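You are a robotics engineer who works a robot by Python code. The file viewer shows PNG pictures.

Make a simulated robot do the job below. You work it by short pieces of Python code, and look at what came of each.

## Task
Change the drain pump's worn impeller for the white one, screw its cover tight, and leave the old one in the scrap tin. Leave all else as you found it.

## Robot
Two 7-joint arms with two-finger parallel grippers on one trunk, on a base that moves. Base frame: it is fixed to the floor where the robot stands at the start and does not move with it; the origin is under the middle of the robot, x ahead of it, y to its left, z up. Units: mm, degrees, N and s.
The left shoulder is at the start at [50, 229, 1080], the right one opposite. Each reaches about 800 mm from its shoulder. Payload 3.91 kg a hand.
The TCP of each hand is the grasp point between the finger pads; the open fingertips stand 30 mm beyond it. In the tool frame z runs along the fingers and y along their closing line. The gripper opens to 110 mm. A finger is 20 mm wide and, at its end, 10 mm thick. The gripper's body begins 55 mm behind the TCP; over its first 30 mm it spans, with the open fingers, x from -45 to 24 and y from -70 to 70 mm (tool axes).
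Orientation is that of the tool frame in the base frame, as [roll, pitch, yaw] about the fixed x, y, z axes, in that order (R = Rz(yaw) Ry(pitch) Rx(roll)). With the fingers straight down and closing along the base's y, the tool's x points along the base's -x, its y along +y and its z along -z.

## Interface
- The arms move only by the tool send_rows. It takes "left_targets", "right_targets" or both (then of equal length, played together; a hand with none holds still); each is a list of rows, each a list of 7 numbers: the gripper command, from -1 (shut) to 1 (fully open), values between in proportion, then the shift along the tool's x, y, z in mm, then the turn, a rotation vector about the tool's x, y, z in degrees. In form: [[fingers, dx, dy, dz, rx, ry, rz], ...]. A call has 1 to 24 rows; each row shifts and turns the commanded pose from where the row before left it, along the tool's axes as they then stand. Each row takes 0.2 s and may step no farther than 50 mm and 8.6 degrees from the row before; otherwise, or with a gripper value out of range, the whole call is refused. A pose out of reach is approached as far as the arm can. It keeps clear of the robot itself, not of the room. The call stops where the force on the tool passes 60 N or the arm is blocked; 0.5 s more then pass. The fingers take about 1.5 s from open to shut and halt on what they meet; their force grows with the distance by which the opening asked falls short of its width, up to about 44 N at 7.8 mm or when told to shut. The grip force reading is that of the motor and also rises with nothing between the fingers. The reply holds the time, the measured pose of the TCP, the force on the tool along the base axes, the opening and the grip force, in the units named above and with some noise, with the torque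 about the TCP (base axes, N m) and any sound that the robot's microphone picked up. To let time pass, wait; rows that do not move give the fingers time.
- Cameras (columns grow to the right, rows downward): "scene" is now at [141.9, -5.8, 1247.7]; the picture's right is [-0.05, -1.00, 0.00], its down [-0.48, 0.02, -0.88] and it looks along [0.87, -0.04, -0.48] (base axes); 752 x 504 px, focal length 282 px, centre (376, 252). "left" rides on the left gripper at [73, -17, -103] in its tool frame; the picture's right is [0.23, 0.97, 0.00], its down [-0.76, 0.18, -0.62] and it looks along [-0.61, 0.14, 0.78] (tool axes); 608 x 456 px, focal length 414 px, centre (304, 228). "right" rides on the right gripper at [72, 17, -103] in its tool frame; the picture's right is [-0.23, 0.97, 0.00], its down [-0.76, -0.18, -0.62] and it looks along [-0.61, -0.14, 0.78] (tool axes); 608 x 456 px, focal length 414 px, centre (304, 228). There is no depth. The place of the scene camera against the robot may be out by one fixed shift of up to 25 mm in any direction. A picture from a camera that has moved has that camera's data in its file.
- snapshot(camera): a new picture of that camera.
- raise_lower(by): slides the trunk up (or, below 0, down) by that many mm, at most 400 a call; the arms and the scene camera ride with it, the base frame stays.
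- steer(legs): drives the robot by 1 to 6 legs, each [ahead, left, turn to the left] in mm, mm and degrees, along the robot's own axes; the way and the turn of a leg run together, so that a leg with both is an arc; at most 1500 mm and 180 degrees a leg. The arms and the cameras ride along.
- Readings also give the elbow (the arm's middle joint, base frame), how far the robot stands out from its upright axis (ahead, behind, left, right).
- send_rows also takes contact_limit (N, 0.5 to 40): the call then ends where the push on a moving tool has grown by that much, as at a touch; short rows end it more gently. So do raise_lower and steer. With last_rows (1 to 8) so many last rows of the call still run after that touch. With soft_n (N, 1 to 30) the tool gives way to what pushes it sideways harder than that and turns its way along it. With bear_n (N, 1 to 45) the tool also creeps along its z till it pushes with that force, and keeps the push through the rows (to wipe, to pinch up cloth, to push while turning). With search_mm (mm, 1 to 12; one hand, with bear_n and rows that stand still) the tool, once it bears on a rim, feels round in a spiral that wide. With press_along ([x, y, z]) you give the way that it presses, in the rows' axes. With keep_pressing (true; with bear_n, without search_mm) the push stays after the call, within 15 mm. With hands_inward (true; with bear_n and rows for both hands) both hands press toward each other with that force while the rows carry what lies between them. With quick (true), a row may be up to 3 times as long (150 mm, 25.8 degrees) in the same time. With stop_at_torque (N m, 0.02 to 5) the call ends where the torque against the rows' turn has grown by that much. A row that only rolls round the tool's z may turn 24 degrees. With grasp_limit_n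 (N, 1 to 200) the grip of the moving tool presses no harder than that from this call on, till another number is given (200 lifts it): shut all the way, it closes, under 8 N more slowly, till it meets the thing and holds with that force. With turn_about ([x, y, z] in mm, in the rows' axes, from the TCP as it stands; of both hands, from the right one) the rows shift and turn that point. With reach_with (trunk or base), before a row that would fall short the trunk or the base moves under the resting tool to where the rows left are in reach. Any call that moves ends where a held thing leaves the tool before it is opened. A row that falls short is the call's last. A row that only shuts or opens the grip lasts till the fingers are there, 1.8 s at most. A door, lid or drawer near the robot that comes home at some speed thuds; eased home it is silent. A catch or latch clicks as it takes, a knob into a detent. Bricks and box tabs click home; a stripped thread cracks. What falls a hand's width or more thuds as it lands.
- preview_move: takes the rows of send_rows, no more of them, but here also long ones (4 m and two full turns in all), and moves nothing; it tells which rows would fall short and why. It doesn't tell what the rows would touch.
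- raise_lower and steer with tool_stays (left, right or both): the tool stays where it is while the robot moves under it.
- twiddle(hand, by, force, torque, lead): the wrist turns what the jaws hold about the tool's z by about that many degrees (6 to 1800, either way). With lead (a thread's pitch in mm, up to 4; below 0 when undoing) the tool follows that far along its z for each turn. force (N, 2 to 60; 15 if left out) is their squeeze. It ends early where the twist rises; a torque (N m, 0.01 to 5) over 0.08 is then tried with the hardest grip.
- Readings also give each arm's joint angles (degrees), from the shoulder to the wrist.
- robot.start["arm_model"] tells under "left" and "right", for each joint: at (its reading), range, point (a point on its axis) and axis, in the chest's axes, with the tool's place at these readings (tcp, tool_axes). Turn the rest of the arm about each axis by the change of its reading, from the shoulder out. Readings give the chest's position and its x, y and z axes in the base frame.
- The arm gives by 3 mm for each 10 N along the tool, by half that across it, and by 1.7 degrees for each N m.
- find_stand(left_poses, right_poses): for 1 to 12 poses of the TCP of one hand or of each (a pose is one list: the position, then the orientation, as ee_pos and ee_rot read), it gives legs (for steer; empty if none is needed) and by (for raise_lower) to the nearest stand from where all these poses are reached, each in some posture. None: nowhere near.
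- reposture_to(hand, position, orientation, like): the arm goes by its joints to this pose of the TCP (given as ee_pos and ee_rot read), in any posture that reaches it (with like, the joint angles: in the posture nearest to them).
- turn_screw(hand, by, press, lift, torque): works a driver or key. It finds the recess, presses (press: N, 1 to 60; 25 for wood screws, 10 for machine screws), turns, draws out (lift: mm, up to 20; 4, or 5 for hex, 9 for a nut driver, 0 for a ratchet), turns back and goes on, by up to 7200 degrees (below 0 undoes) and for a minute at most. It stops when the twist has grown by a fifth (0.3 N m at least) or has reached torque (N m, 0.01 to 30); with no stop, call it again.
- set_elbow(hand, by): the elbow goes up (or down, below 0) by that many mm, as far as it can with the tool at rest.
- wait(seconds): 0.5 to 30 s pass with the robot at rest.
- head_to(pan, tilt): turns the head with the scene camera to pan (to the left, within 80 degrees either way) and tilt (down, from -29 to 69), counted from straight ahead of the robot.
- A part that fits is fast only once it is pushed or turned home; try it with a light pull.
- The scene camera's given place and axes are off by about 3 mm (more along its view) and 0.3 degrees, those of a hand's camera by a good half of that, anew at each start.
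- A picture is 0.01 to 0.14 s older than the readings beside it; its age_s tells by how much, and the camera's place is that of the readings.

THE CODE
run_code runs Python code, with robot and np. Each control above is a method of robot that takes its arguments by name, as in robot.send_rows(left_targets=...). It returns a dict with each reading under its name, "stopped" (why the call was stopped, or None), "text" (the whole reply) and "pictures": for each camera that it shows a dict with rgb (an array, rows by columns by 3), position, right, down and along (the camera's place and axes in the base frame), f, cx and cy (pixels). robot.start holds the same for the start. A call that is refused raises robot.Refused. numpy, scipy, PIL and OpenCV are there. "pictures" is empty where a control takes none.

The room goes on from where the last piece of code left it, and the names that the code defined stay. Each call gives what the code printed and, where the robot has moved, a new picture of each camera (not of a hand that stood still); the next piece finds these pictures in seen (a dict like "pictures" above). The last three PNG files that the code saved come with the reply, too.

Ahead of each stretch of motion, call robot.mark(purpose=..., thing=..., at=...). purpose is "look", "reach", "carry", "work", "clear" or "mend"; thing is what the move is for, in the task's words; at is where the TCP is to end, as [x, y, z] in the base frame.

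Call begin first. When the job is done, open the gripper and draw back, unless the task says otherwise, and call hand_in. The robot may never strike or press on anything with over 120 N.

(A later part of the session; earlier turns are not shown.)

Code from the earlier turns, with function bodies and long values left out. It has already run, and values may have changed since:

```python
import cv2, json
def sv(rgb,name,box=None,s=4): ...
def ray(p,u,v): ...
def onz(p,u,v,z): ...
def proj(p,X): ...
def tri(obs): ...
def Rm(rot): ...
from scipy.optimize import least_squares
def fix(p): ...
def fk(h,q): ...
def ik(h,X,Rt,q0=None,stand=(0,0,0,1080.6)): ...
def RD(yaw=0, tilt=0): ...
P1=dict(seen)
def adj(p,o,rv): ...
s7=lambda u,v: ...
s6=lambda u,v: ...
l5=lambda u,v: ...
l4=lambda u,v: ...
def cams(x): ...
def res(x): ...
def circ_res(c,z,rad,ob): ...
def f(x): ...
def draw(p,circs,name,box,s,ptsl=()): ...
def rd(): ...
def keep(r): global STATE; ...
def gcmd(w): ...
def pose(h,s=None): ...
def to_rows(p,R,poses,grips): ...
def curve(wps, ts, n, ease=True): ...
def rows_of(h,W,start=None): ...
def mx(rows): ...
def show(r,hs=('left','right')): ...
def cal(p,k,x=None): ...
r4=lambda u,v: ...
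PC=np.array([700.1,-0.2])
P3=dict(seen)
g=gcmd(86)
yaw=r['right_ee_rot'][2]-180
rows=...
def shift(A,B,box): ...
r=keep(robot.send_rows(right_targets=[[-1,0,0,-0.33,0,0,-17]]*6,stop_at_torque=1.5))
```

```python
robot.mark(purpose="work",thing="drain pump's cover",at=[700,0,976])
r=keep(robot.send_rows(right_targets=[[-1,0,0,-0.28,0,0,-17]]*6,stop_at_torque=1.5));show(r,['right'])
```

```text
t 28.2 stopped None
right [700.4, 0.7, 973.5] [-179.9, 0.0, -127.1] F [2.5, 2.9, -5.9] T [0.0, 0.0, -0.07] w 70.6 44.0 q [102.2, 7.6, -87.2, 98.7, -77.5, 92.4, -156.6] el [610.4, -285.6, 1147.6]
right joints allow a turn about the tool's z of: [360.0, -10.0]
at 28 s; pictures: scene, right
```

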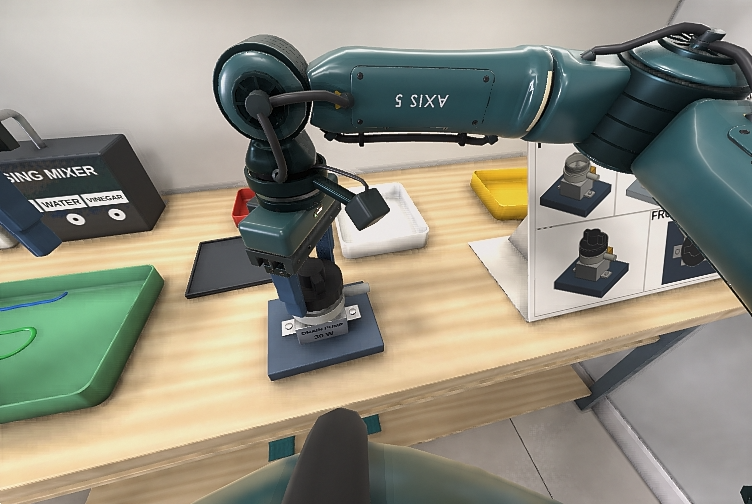

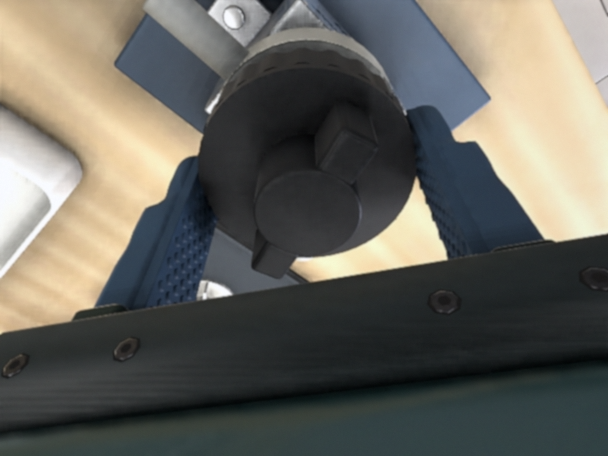

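```python
robot.mark(purpose="work",thing="drain pump's cover",at=[700,0,976])
g=gcmd(86)
r=keep(robot.send_rows(right_targets=[[g,0,0,0,0,0,0]]+[[g,0,0,0.15,0,0,23]]*13+[[g,0,0,0,0,0,0],[-1,0,0,0,0,0,0],[-1,0,0,0,0,0,0]]));show(r,['right'])
r=keep(robot.send_rows(right_targets=[[-1,0,0,-0.7,0,0,-17]]*3+[[-1,0,0,-0.22,0,0,-17]]*3,stop_at_torque=1.5));show(r,['right'])
```

```text
t 33.1 stopped None
right [699.2, 0.9, 975.5] [-179.8, 0.2, -66.3] F [0.0, 0.0, 1.4] T [-0.02, 0.02, 0.05] w 70.8 43.6 q [133.4, 0.5, -118.8, 98.8, -45.6, 63.3, 126.8] el [552.8, -232.7, 1287.1]
right joints allow a turn about the tool's z of: [70.0, -310.0]
t 34.8 stopped None
right [700.3, -0.2, 976.3] [-179.8, 0.3, 35.7] F [-4.2, -1.0, -2.6] T [0.05, 0.0, -0.06] w 70.8 44.0 q [118.6, 6.1, -103.8, 98.4, -62.3, 77.0, 34.4] el [585.7, -273.0, 1227.6]
right joints allow a turn about the tool's z of: [170.0, -210.0]
at 35 s; pictures: scene, right
```

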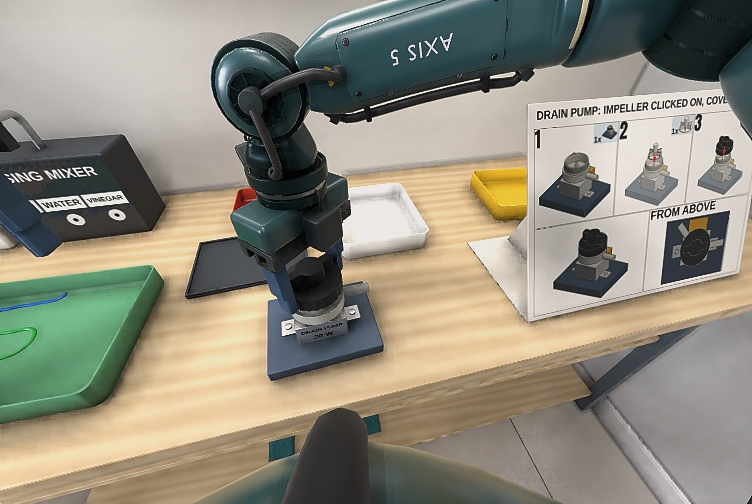

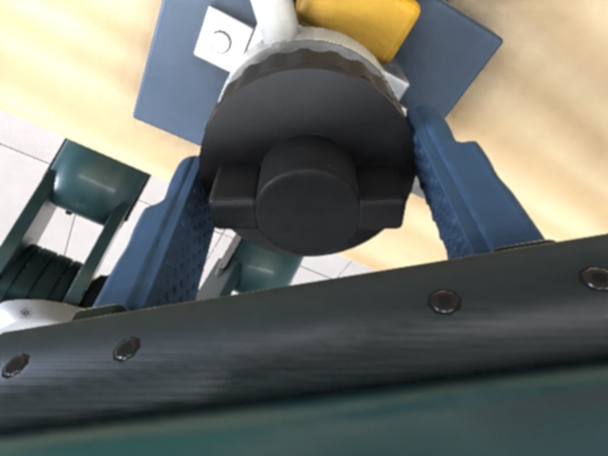

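```python
robot.mark(purpose="work",thing="drain pump's cover",at=[700,0,978])
r=keep(robot.send_rows(right_targets=[[-1,0,0,-0.3,0,0,-17]]*6,stop_at_torque=1.5));show(r,['right'])
if r['right_wrist_force'][2]<-2.5:
    r=keep(robot.send_rows(right_targets=[[-1,0,0,-0.2,0,0,-16.5]]*4,stop_at_torque=1.5));show(r,['right'])
```

```text
t 36.4 stopped None
right [700.4, 1.1, 977.3] [-179.8, -0.1, 138.0] F [-2.3, -1.0, -7.3] T [-0.02, -0.01, -0.02] w 70.8 43.4 q [108.5, 7.6, -93.4, 98.4, -71.9, 86.8, -63.4] el [601.0, -284.9, 1179.2]
right joints allow a turn about the tool's z of: [270.0, -110.0]
t 37.6 stopped None
right [699.8, 0.3, 978.7] [-179.9, -0.1, -156.3] F [-1.1, 0.7, -8.8] T [-0.05, -0.04, -0.07] w 70.8 43.8 q [103.5, 7.7, -88.1, 98.5, -76.3, 91.8, -127.7] el [607.0, -284.0, 1154.2]
right joints allow a turn about the tool's z of: [340.0, -40.0]
at 38 s; pictures: scene, right
```

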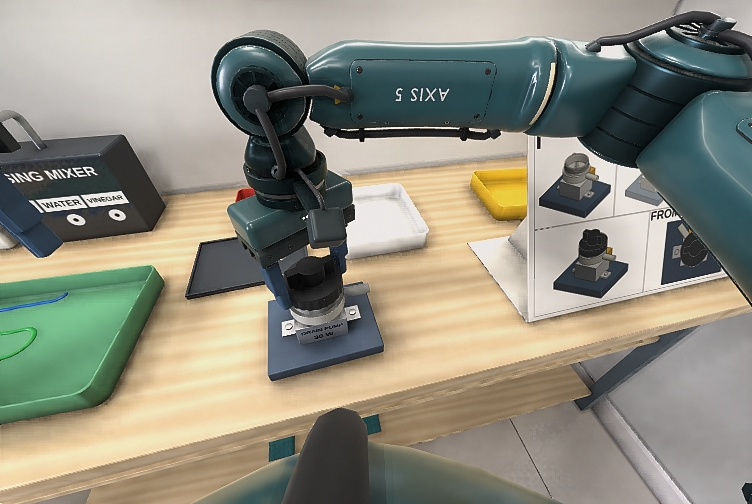

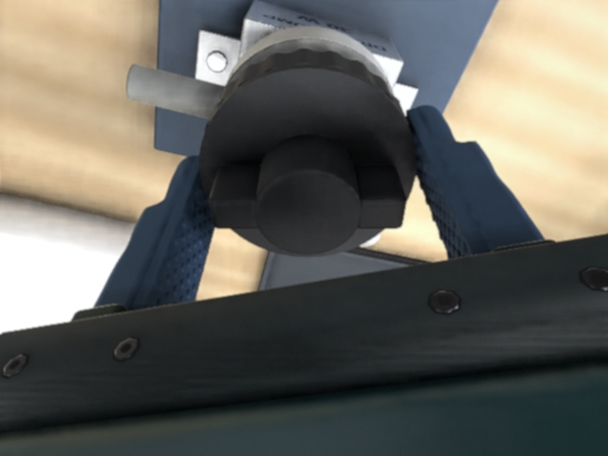

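```python
sc=cal(seen['scene'],'S')
draw(sc,[(700.1,0,951.3+10.2,36),(700.1,0,932+10.2,36),(700.1,0,932,35)],'a.png',(265,240,385,350),9)
sv(seen['right']['rgb'],'b.png',(180,0,440,140),5)
```

```text
at 38 s; pictures: a.png, b.png
```

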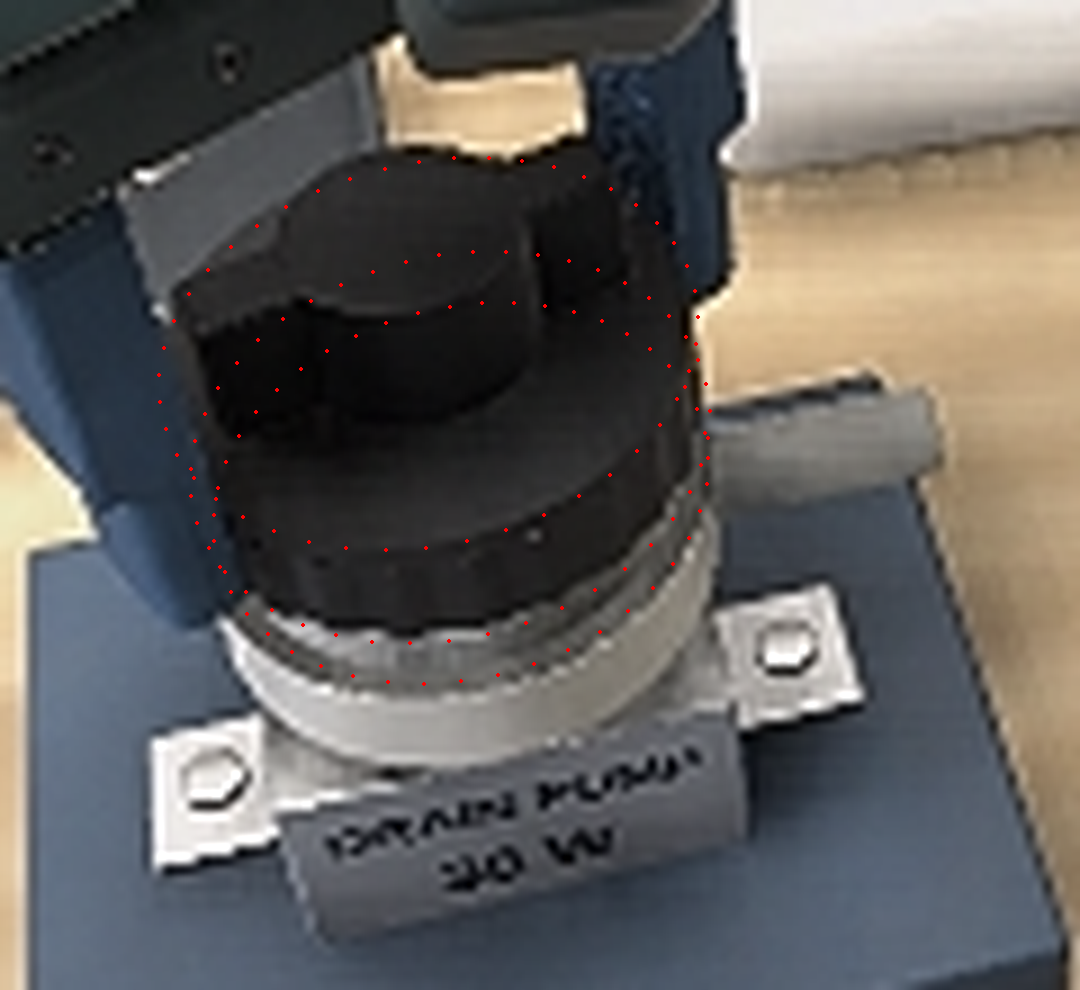

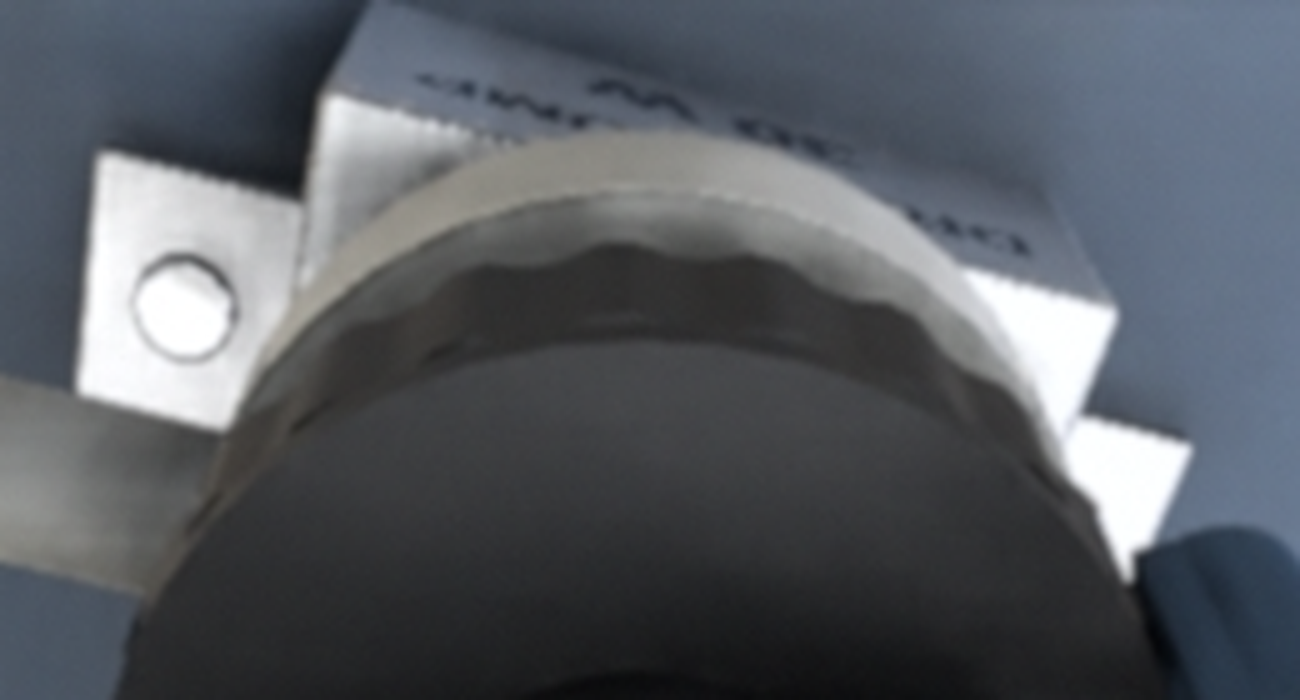

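```python
robot.mark(purpose="work",thing="drain pump's cover",at=[700,0,981])
r=keep(robot.send_rows(right_targets=[[-1,0,0,-0.1,0,0,-15.5]]*2,stop_at_torque=1.5));show(r,['right'])
if r['right_wrist_force'][2]<-3:
    g=gcmd(86)
    r=keep(robot.send_rows(right_targets=[[g,0,0,1.5,0,0,0]]+[[g,0,0,0.12,0,0,23]]*13+[[g,0,0,0,0,0,0],[-1,0,0,0,0,0,0],[-1,0,0,0,0,0,0]]));show(r,['right'])
    r=keep(robot.send_rows(right_targets=[[-1,0,0,-0.9,0,0,-17]]*3+[[-1,0,0,-0.25,0,0,-17]]*6,stop_at_torque=1.5));show(r,['right'])
```

```text
t 38.4 stopped None
right [699.7, 0.5, 979.1] [-179.9, -0.2, -125.2] F [-2.4, 1.3, -9.6] T [-0.02, -0.04, -0.07] w 70.8 43.3 q [101.2, 7.5, -85.7, 98.5, -78.2, 94.1, -158.2] el [609.4, -281.5, 1144.6]
right joints allow a turn about the tool's z of: [360.0, -10.0]
t 42.6 stopped None
right [701.2, -2.1, 976.6] [179.8, 0.2, -64.2] F [-1.6, -1.8, -0.1] T [-0.04, -0.01, 0.03] w 70.9 44.1 q [132.2, 1.1, -117.6, 98.4, -46.8, 64.8, 125.3] el [554.0, -236.4, 1281.1]
right joints allow a turn about the tool's z of: [70.0, -310.0]
t 44.8 stopped None
right [699.5, 0.4, 981.7] [179.9, -0.2, 89.0] F [-0.5, -0.3, 0.5] T [-0.07, 0.03, -0.01] w 70.9 43.7 q [113.1, 7.4, -97.0, 98.4, -67.8, 83.0, -16.0] el [593.9, -283.9, 1199.4]
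right joints allow a turn about the tool's z of: [220.0, -160.0]
at 45 s; pictures: scene, right
```

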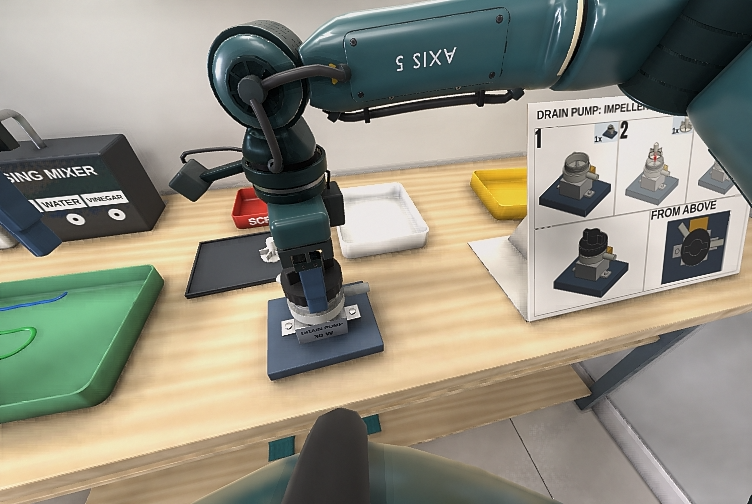

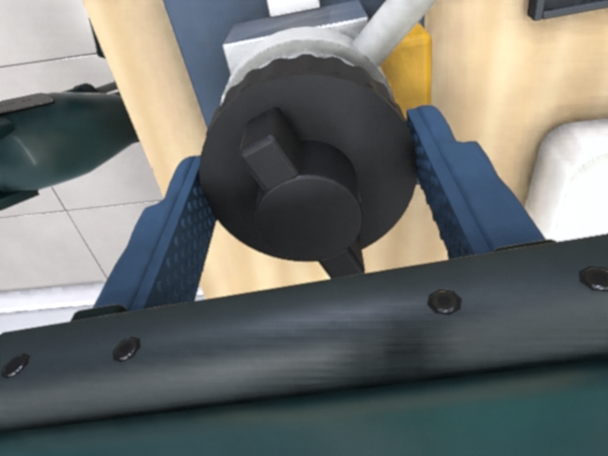

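```python
REL=dict(pos=r['right_ee_pos'],rot=r['right_ee_rot'])
robot.mark(purpose="carry",thing="drain pump's cover",at=[699.5,0.4,995])
r=keep(robot.send_rows(right_targets=[[-1,0,0,-4.5,0,0,0]]*3,contact_limit=6));show(r,['right'])
if not r['stopped']:
    t,R=pose('right');tl,Rl=pose('left')
    W=curve([[*t,-91,0,0],[t[0],t[1]-2,1035,-80,0,0],[680,-90,1062,-50,0,0],[635,-215,1070,-15,0,0]],[0,.27,.62,1],14,ease=1)
    W=np.vstack([W]+[W[-1:]]*4)
    WL=curve([[*tl,-15.1,0,50],[715,110,1062,-12,0,40],[700,0,1030,-10,0,30]],[0,.5,1],12,ease=1)
    WL=np.vstack([np.array([[*tl,-15.1,0,50]]*6),WL])
    a,b=rows_of('right',W),rows_of('left',WL);print(mx(a),mx(b),np.round(WL[:,1]-W[:,1]))
    print(robot.preview_move(right_targets=a,left_targets=b)['text'])
    if max(mx(a)[1],mx(b)[1])<8.6:
        robot.mark(purpose="reach",thing="worn impeller",at=[700,0,1030])
        r=keep(robot.send_rows(right_targets=a,left_targets=b));show(r)
```

```text
t 45.8 stopped None
right [699.6, -0.4, 995.7] [-180.0, -0.1, 88.8] F [-0.7, 0.3, -0.1] T [0.0, 0.02, -0.03] w 71.9 0.1 q [114.2, 7.6, -95.8, 97.6, -66.4, 84.6, -16.4] el [593.8, -280.5, 1207.2]
right joints allow a turn about the tool's z of: [220.0, -160.0]
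(np.float64(37.6), np.float64(10.7)) (np.float64(34.2), np.float64(0.7)) [249. 249. 250. 250. 252. 267. 290. 311. 322. 323. 315. 300. 283. 267.
 246. 231. 222. 215.]
every row is in reach
at 46 s; pictures: scene, right
```

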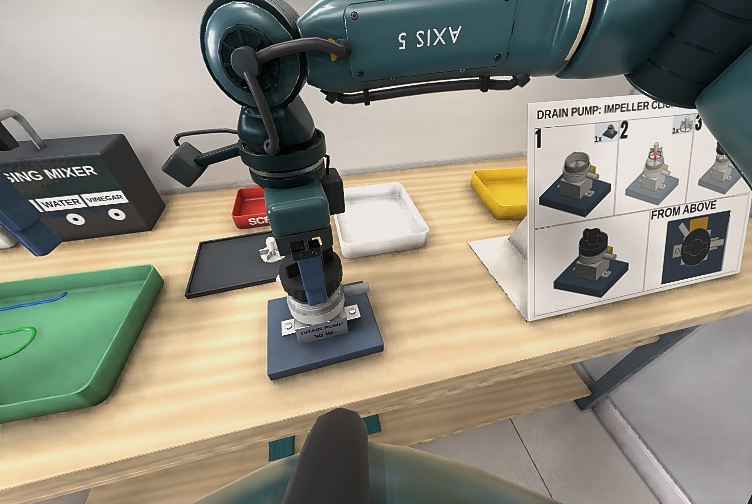

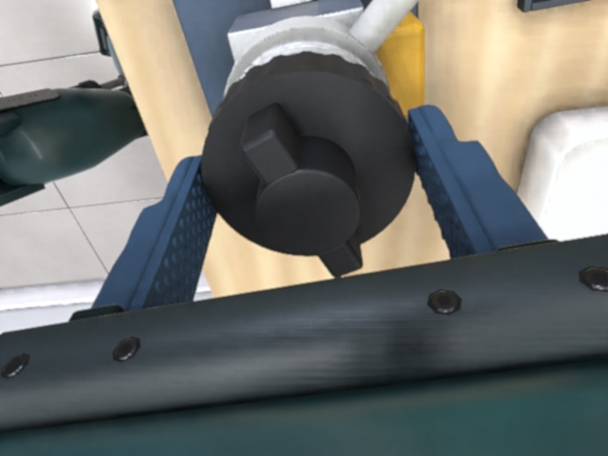

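```python
print(r['text'])
s=robot.snapshot(camera='right');print(s['text'])
s2=robot.snapshot(camera='scene')
sv(s2['pictures']['scene']['rgb'],'a.png',(255,220,385,350),8)
sv(s['pictures']['right']['rgb'],'b.png',(160,0,460,300),3)
```

```text
clock: 45.8
left_ee_pos: [747.0, 248.8, 1074.0]
left_ee_rot: [-179.9, 0.3, 164.9]
left_wrist_force: [0.3, -0.1, -0.7]
left_wrist_torque: [-0.01, -0.01, -0.01]
left_grip_width: 49.8
left_grip_force: 0.1
left_joint angles: [117.2, 69.1, -84.2, 117.1, -65.8, 112.3, -126.7]
left_elbow: [629.6, 498.7, 1139.7]
right_ee_pos: [699.6, -0.4, 995.7]
right_ee_rot: [-180.0, -0.1, 88.8]
right_wrist_force: [-0.7, 0.3, -0.1]
right_wrist_torque: [0.0, 0.02, -0.03]
right_grip_width: 71.9
right_grip_force: 0.1
right_joint angles: [114.2, 7.6, -95.8, 97.6, -66.4, 84.6, -16.4]
right_elbow: [593.8, -280.5, 1207.2]
right joints allow a turn about the tool's z of: [220.0, -160.0]
trunk travel left (down, up): [-301.0, 202.0]
robot x, y, heading: [337.1, 52.5, -15.4]
stands out: [424.0, 295.0, 575.0, 299.0]
chest position: [336.5, 48.9, 1079.8]
chest axes: [[0.965, -0.2624, 0.0], [0.2624, 0.965, 0.0], [0.0, 0.0, 1.0]]
head pan, tilt: [-5.1, 42.1]
taken
at 46 s; pictures: a.png, b.png
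```

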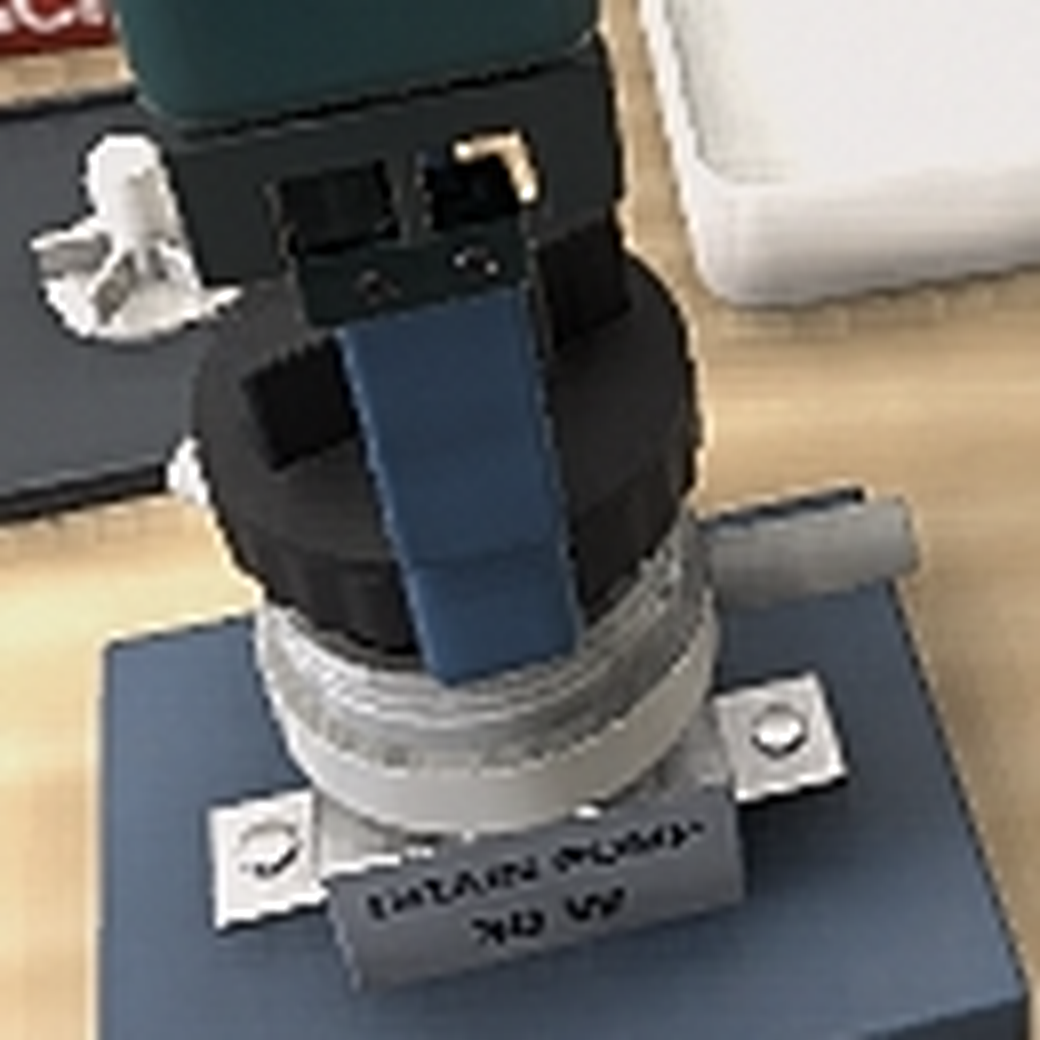

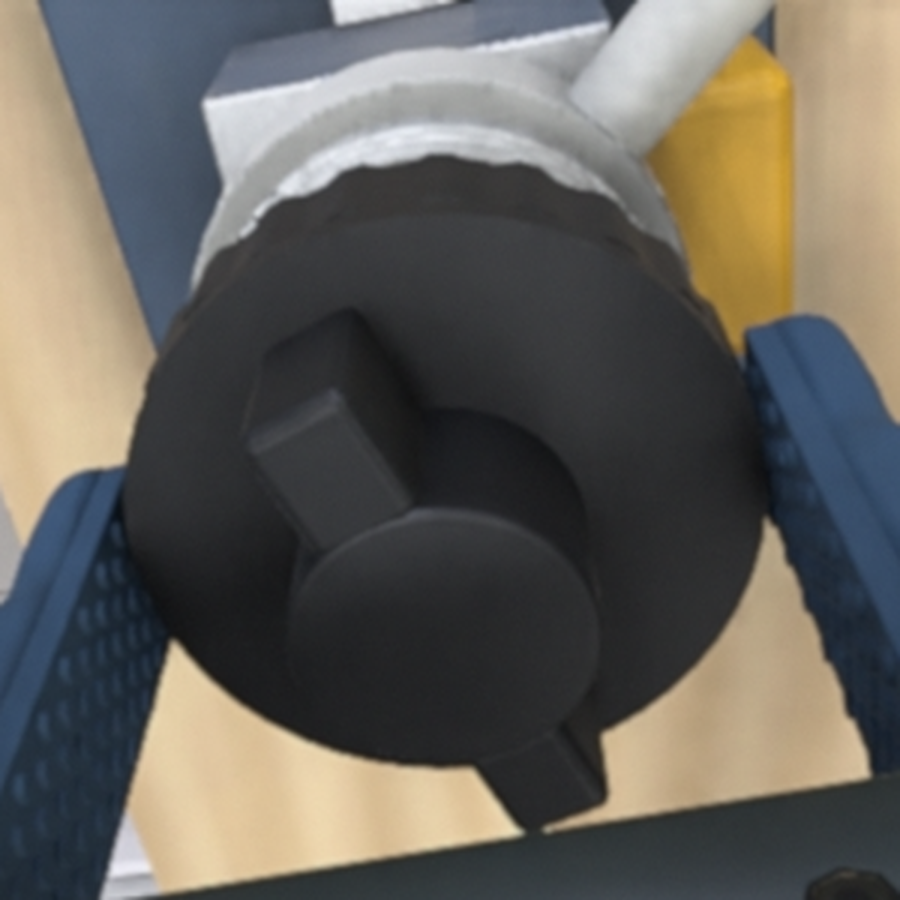

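```python
robot.mark(purpose="mend",thing="drain pump's cover",at=[699.6,-0.4,995.7])
r=keep(robot.send_rows(right_targets=[[-1,0,0,0,0,0,0]]*2));show(r,['right'])
```

```text
t 46.4 stopped None
right [699.7, -0.5, 995.5] [-180.0, 0.0, 88.7] F [0.3, -1.0, 0.7] T [0.0, 0.0, -0.02] w 70.9 44.3 q [114.2, 7.6, -95.8, 97.6, -66.4, 84.6, -16.4] el [593.8, -280.5, 1207.2]
right joints allow a turn about the tool's z of: [220.0, -160.0]
at 46 s; pictures: scene
```

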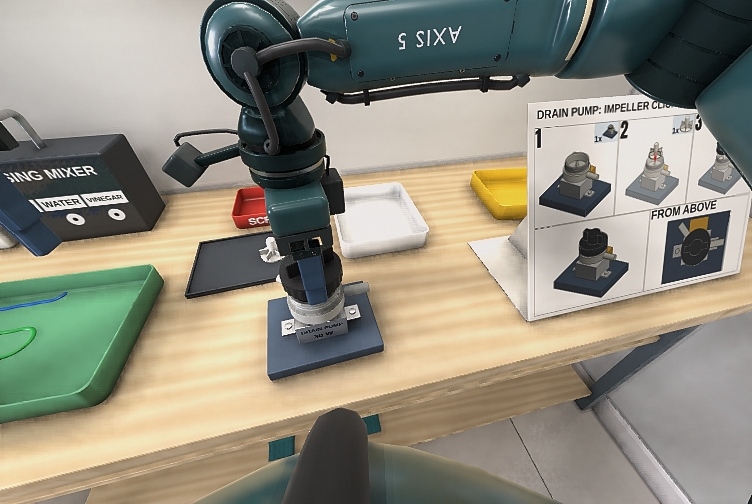

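```python
Pn=robot.snapshot(camera='right')['pictures']['right']
t,R=pose('right')
def totool(p,t,R):
    q=dict(p);q['position']=R.T@(np.array(p['position'])-t)
    for k in('right','down','along'):q[k]=R.T@np.array(p[k])
    return q
pt=totool(Pn,t,R);print({k:np.round(v,3) for k,v in pt.items() if k!='rgb'})
# model in tool frame: before the slip rim top was at tool z=+14.8, boss top at -6.6
draw(pt,[(0,0,14.8,35.9),(0,0,-6.6,15.9),(0,0,34.1,35.9)],'a.png',(180,30,440,290),4)
ref=totool(P3['right'],np.array([699.9,-0.8,966.7]),Rm([-179.8,-0.1,-90.1]))
draw(ref,[(0,0,15.4,35.9),(0,0,-6.0,15.9),(0,0,34.7,35.9)],'b.png',(180,30,440,290),4)
```

```text
{'position': array([  72.015,   17.471, -104.3  ]), 'right': array([-0.226,  0.974,  0.   ]), 'down': array([-0.763, -0.177, -0.622]), 'along': array([-0.606, -0.141,  0.783]), 'f': np.float64(413.8), 'cx': np.float64(304.0), 'cy': np.float64(228.0), 'age_s': np.float64(0.075)}
at 46 s; pictures: a.png, b.png
```

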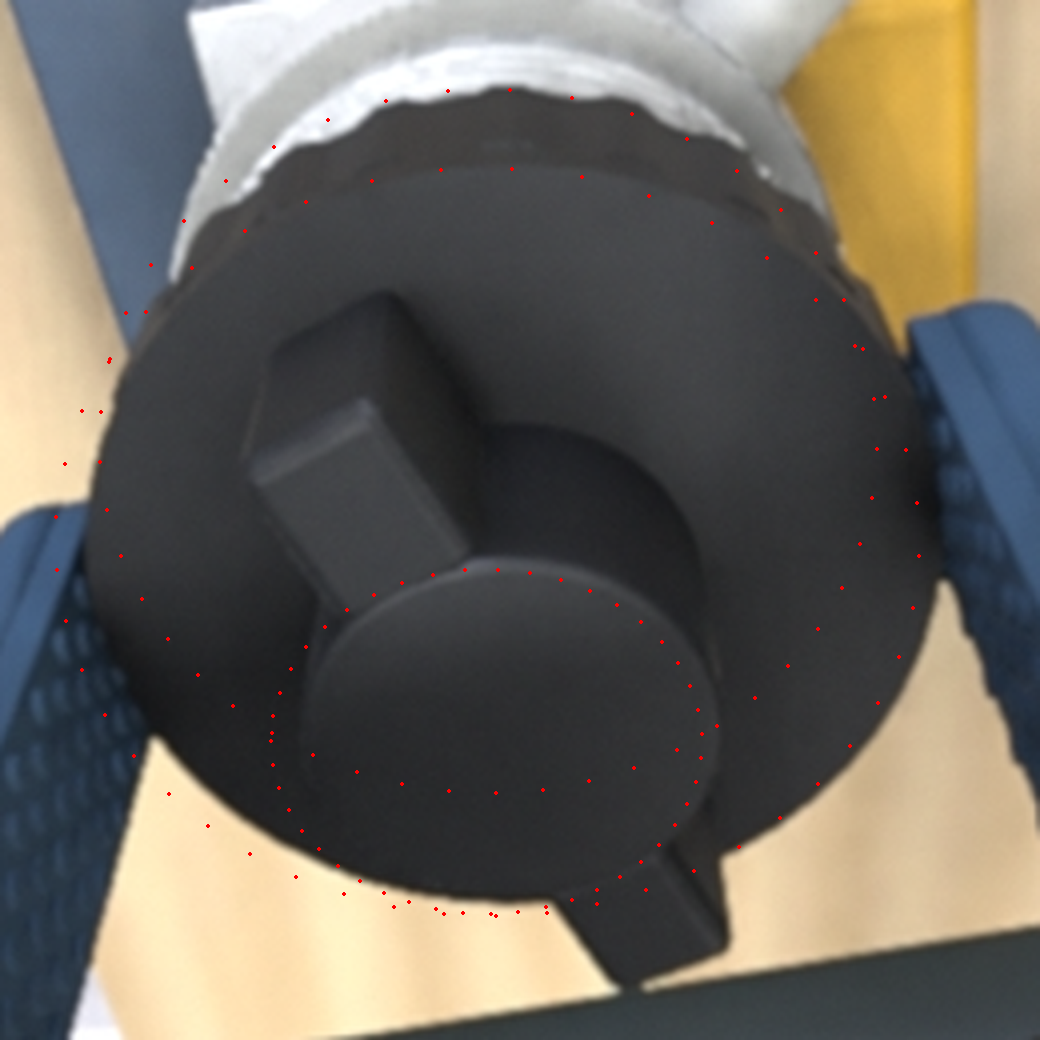

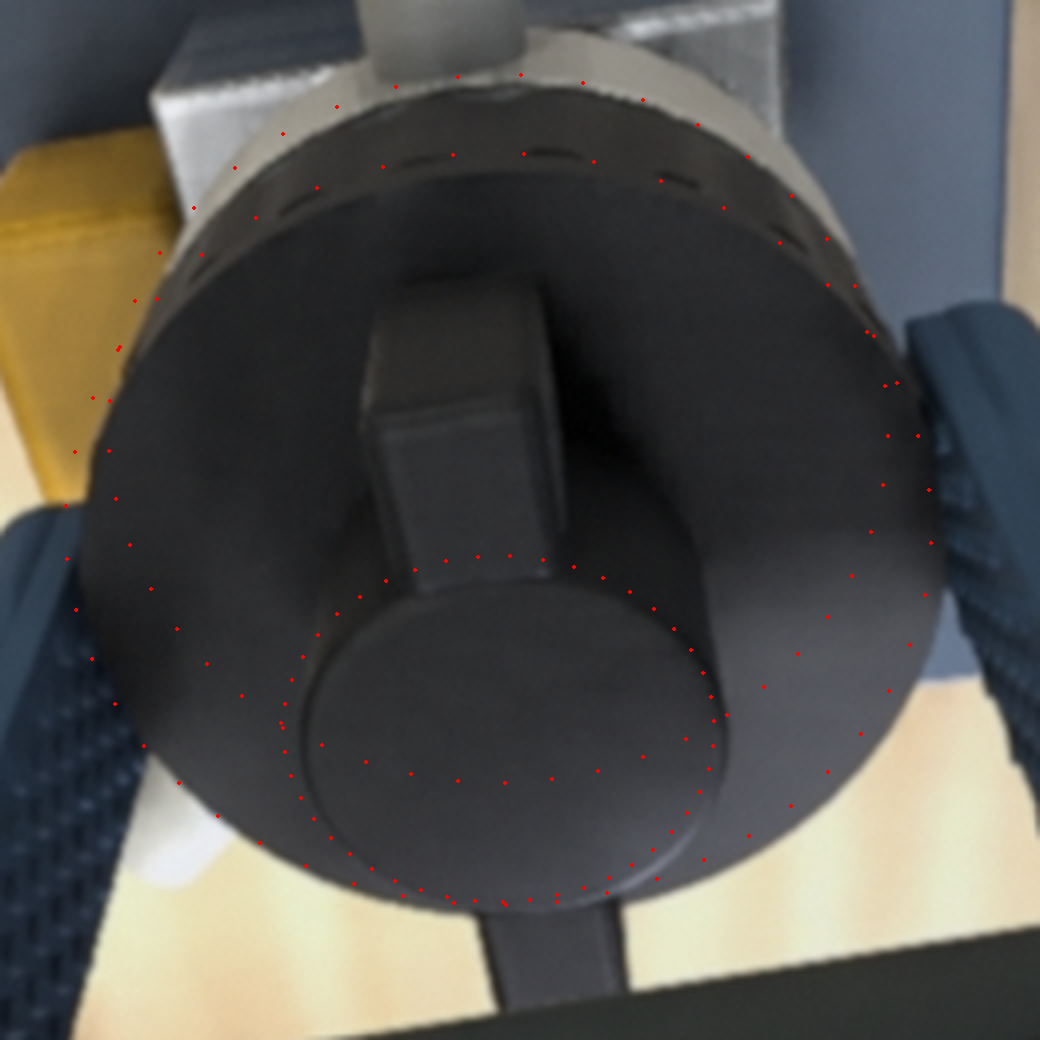

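```python
t,R=pose('right');tl,Rl=pose('left')
W=curve([[*t,-91.3,0,0],[t[0],t[1]-2,1035,-76,0,0],[680,-90,1062,-47,0,0],[635,-220,1070,-15,0,0]],[0,.25,.6,1],15,ease=1)
W=np.vstack([W]+[W[-1:]]*3)
WL=curve([[*tl,-15.1,0,50],[715,110,1062,-12,0,40],[700,0,1030,-10,0,30]],[0,.5,1],12,ease=1)
WL=np.vstack([np.array([[*tl,-15.1,0,50]]*6),WL])
a,b=rows_of('right',W),rows_of('left',WL);print(mx(a),mx(b),np.round(WL[:,1]-W[:,1]))
robot.mark(purpose="reach",thing="worn impeller",at=[700,0,1030])
r=keep(robot.send_rows(right_targets=a,left_targets=b));show(r)
```

```text
(np.float64(36.2), np.float64(9.2)) (np.float64(34.2), np.float64(0.7)) [249. 249. 250. 250. 251. 262. 279. 299. 309. 310. 304. 291. 276. 262.
 251. 236. 227. 220.]
Traceback (most recent call last):
  File "code33", line 9, in <module>
    r=keep(robot.send_rows(right_targets=a,left_targets=b));show(r)
           ~~~~~~~~~~~~~~~^^^^^^^^^^^^^^^^^^^^^^^^^^^^^^^^
Refused: row 7 steps farther than a row can; nothing moved
at 46 s; pictures: scene
```

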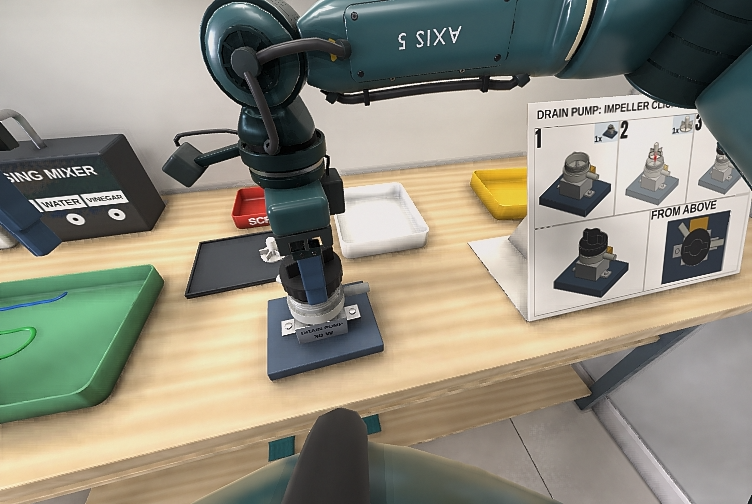

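```python
W=curve([[*t,-91.3,0,0],[t[0],t[1]-2,1035,-73,0,0],[680,-90,1062,-46,0,0],[635,-220,1070,-15,0,0]],[0,.25,.6,1],16,ease=1)
W=np.vstack([W]+[W[-1:]]*2)
a=rows_of('right',W);print(mx(a),np.round(WL[:,1]-W[:,1]))
robot.mark(purpose="reach",thing="worn impeller",at=[700,0,1030])
r=keep(robot.send_rows(right_targets=a,left_targets=b));show(r)
```

```text
(np.float64(32.6), np.float64(7.7)) [249. 249. 250. 250. 251. 256. 266. 282. 292. 292. 286. 276. 263. 251.
 242. 236. 227. 220.]
t 50.4 stopped None
left [698.5, 0.7, 1031.4] [-179.9, -0.3, 169.7] F [-0.7, 0.0, -0.9] T [-0.03, -0.01, -0.02] w 30.4 0.1 q [113.6, 25.5, -89.2, 108.7, -65.9, 93.5, -91.0] el [728.6, 297.8, 1193.5]
right [637.8, -220.8, 1067.3] [179.7, 0.0, 165.1] F [0.8, 0.7, -0.3] T [-0.01, 0.01, 0.0] w 70.9 43.7 q [113.8, 48.1, -82.6, 115.0, -64.2, 105.1, -108.9] el [463.2, -450.9, 1169.8]
left joints allow a turn about the tool's z of: [80.0, -310.0]
right joints allow a turn about the tool's z of: [310.0, -60.0]
at 50 s; pictures: scene, right, left
```

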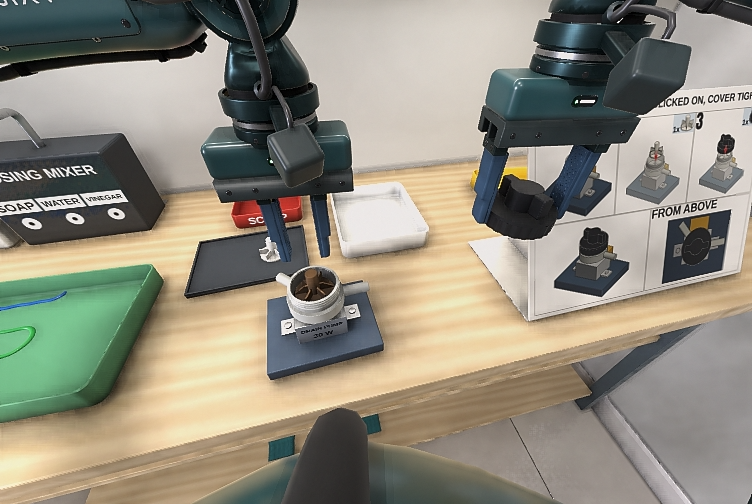

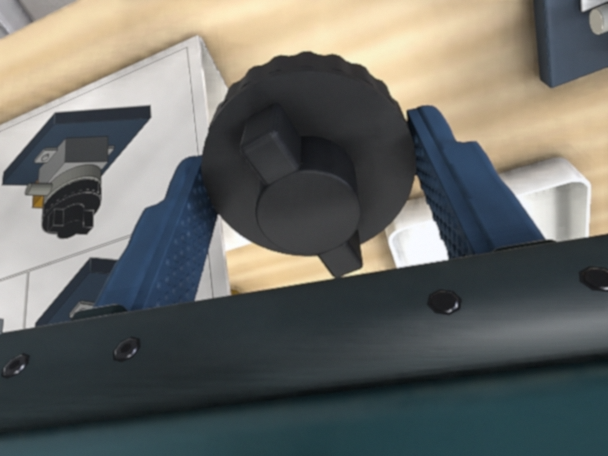

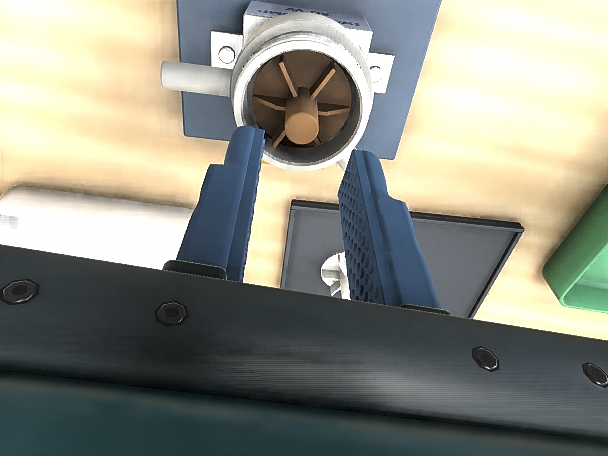

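```python
P4=dict(seen);ST4=r
sv(P4['left']['rgb'],'a.png',(210,0,410,220),5.5)
sv(P4['scene']['rgb'],'b.png',(270,245,370,345),10)
```

```text
at 50 s; pictures: a.png, b.png
```

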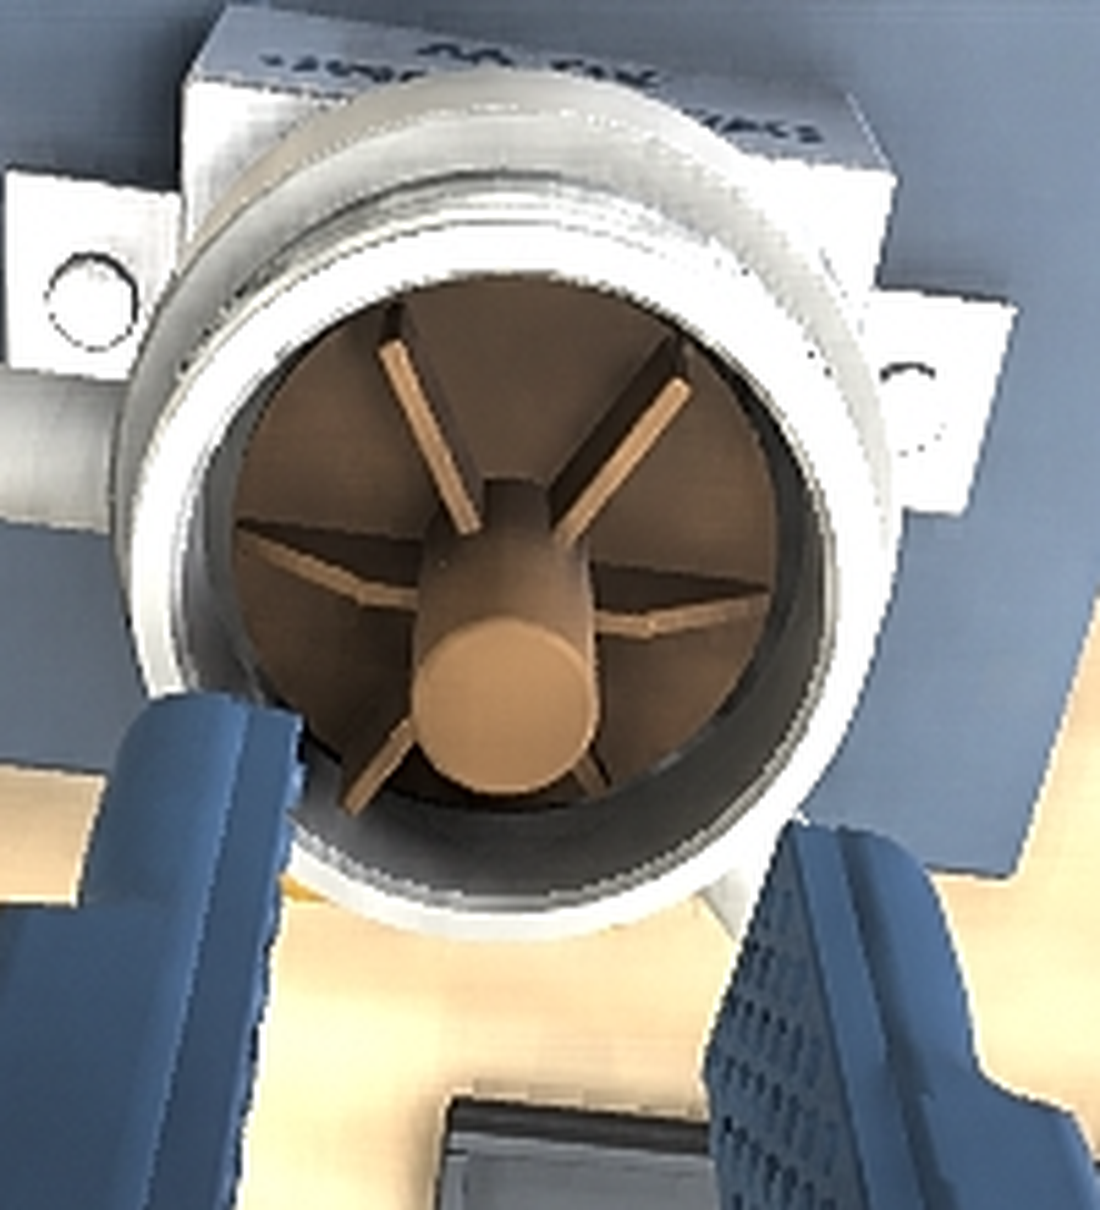

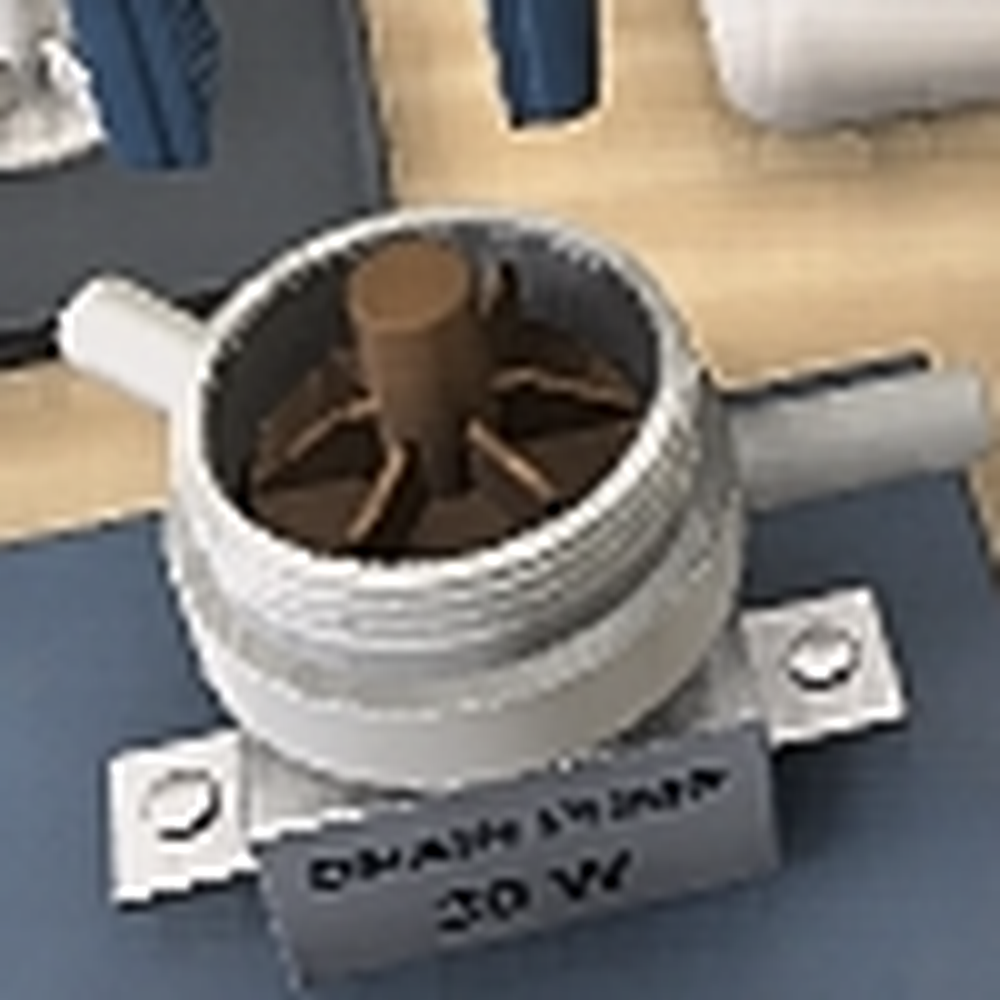

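```python
l55=lambda u,v:(210+u/5.5,v/5.5); s10=lambda u,v:(270+u/10,245+v/10)
tl,Rl=pose('left')
for nm,pL in (('raw',P4['left']),('cal',cal(P4['left'],'L'))):
    pS=cal(P4['scene'],'S')
    pt=totool(pL,tl,Rl);print(nm,np.round(pt['position'],1))
    for u in [l55(303,716),l55(793,824),l55(705,1070)]: print('   finger',np.round(onz(pt,*u,30),1))
    stem=[(pL,l55(*u)) for u in [(413,705),(505,618),(597,705),(505,794),(440,643),(570,645),(440,768),(570,768)]]
    stemS=[(pS,s10(*u)) for u in [(350,290),(410,238),(472,280),(410,330)]]
    neck=[(pL,l55(*u)) for u in [(172,600),(510,272),(835,580),(500,910),(280,355),(735,368),(740,815),(320,855)]]
    neckS=[(pS,s10(*u)) for u in [(205,410),(440,222),(660,350),(400,563),(280,530),(580,490),(300,275)]]
    q=least_squares(lambda x:np.r_[circ_res(x[:2],x[2],x[3],stem),.5*np.array(circ_res(x[:2],x[2],x[3],stemS)),circ_res(x[:2],x[4],x[5],neck),.5*np.array(circ_res(x[:2],x[4],x[5],neckS))],[700,0,955,7,945,28])
    print(np.round(q.x,1).tolist(),np.round(q.fun,1))
    q=least_squares(lambda x:np.r_[circ_res(np.array([700.1,x[1]]),x[2],x[3],stem),circ_res(np.array([700.1,x[1]]),x[4],x[5],neck)],[700,0,955,7,945,28])
    print('axis x known',np.round(q.x,1).tolist())
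    print('vane tips',tri([(pL,*l55(468,527)),(pS,*s10(474,428))]),tri([(pL,*l55(563,540)),(pS,*s10(400,452))]), 'base',tri([(pL,*l55(515,480)),(pS,*s10(450,495))]))
```

```text
raw [  72.8  -18.1 -103.9]
   finger [  8.3 -16.7  30. ]
   finger [ 8.  15.8 30. ]
   finger [-11.9  15.6  30. ]
[703.8, -0.7, 963.1, 7.6, 945.3, 28.7] [ 0.   0.1 -0.2  0.1  0.1 -0.2  0.1 -0.1  0.6  0.  -0.8  0.4  0.4  0.2
 -0.1  0.1  0.3 -0.3 -0.1  0.1  0.4 -0.3 -0.8  0.4  0.2 -1.  -0.2]
axis x known [700.0, -1.0, 971.1, 7.2, 954.0, 27.5]
vane tips (array([696.90402819,  -3.48978591, 942.10631736]), [array([1.9, 0.2]), array([ 0.7, -0.1])]) (array([698.89879991,   5.42029613, 939.04919683]), [array([2.8, 0.4]), array([ 1.1, -0.2])]) base (array([6.96383204e+02, 8.88257568e-01, 9.31583805e+02]), [array([2.4, 0.3]), array([ 1. , -0.2])])
cal [  74.2  -17.8 -103.3]
   finger [ 10.3 -16.4  30. ]
   finger [10.  15.9 30. ]
   finger [-9.7 15.7 30. ]
[700.1, -0.2, 966.6, 7.4, 949.2, 28.0] [-0.   0.1 -0.2  0.1  0.1 -0.1  0.  -0.1  0.4  0.1 -0.6  0.4  0.3  0.1
 -0.1  0.   0.3 -0.3 -0.1  0.1  0.4 -0.1 -0.5  0.4  0.1 -0.8 -0.2]
axis x known [700.0, -0.3, 966.6, 7.4, 949.0, 28.1]
vane tips (array([693.38829676,  -3.07698165, 945.99221425]), [array([1.4, 0.1]), array([ 0.5, -0.1])]) (array([695.3374211 ,   5.66481851, 943.00574121]), [array([2.5, 0.4]), array([ 1. , -0.1])]) base (array([692.91123228,   1.22522586, 935.58362856]), [array([2. , 0.2]), array([ 0.8, -0.1])])
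at 50 s; pictures: none, as the robot has not moved
```

```python
tl,Rl=pose('left')
W=curve([[*tl,-10.3,0,30],[700.1,-0.2,980.5,-10.3,0,28]],[0,1],6,ease=1)
robot.mark(purpose="reach",thing="worn impeller",at=[700,0,980.5])
r=keep(robot.send_rows(left_targets=rows_of('left',W)));show(r,['left'])
tl,Rl=pose('left');e=np.array([700.1,-0.2,980.5])-tl;print(e)
if np.abs(e).max()<2.5:
    r=keep(robot.send_rows(left_targets=[[-1,0,0,0,0,0,0]]*3));show(r,['left'])
```

```text
t 51.9 stopped None
left [698.7, 0.6, 977.1] [180.0, 0.3, 169.7] F [0.1, 0.0, 0.8] T [0.0, 0.03, 0.07] w 29.1 0.1 q [108.6, 26.1, -92.7, 112.7, -72.7, 88.7, -89.1] el [740.2, 298.5, 1170.7]
left joints allow a turn about the tool's z of: [80.0, -300.0]
[ 1.4 -0.8  3.4]
at 52 s; pictures: scene, left
```

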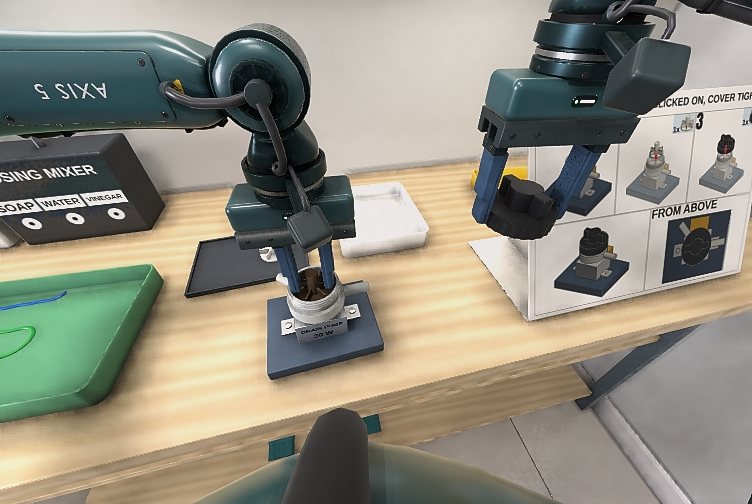

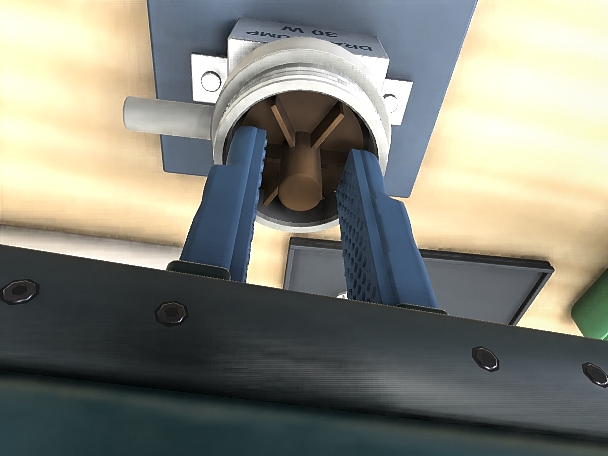

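```python
P5=dict(seen);ST5=r
draw(cal(P5['left'],'L'),[(700.1,-0.2,966.6,7.4),(700.1,-0.2,949.1,28)],'a.png',(200,60,400,250),5)
d=Rl.T@np.array([1.2,-0.7,1.5])
r=keep(robot.send_rows(left_targets=[[gcmd(22),*d,0,0,0]]+[[-1,0,0,0,0,0,0]]*3));show(r,['left'])
```

```text
t 53.0 stopped None
left [699.5, -0.4, 979.5] [-179.9, 0.3, 169.7] F [0.2, -0.9, 0.1] T [-0.03, 0.02, 0.01] w 13.9 44.0 q [108.7, 26.1, -92.6, 112.4, -72.6, 88.8, -89.3] el [738.5, 297.2, 1171.4]
left joints allow a turn about the tool's z of: [80.0, -300.0]
at 53 s; pictures: scene, left, a.png
```

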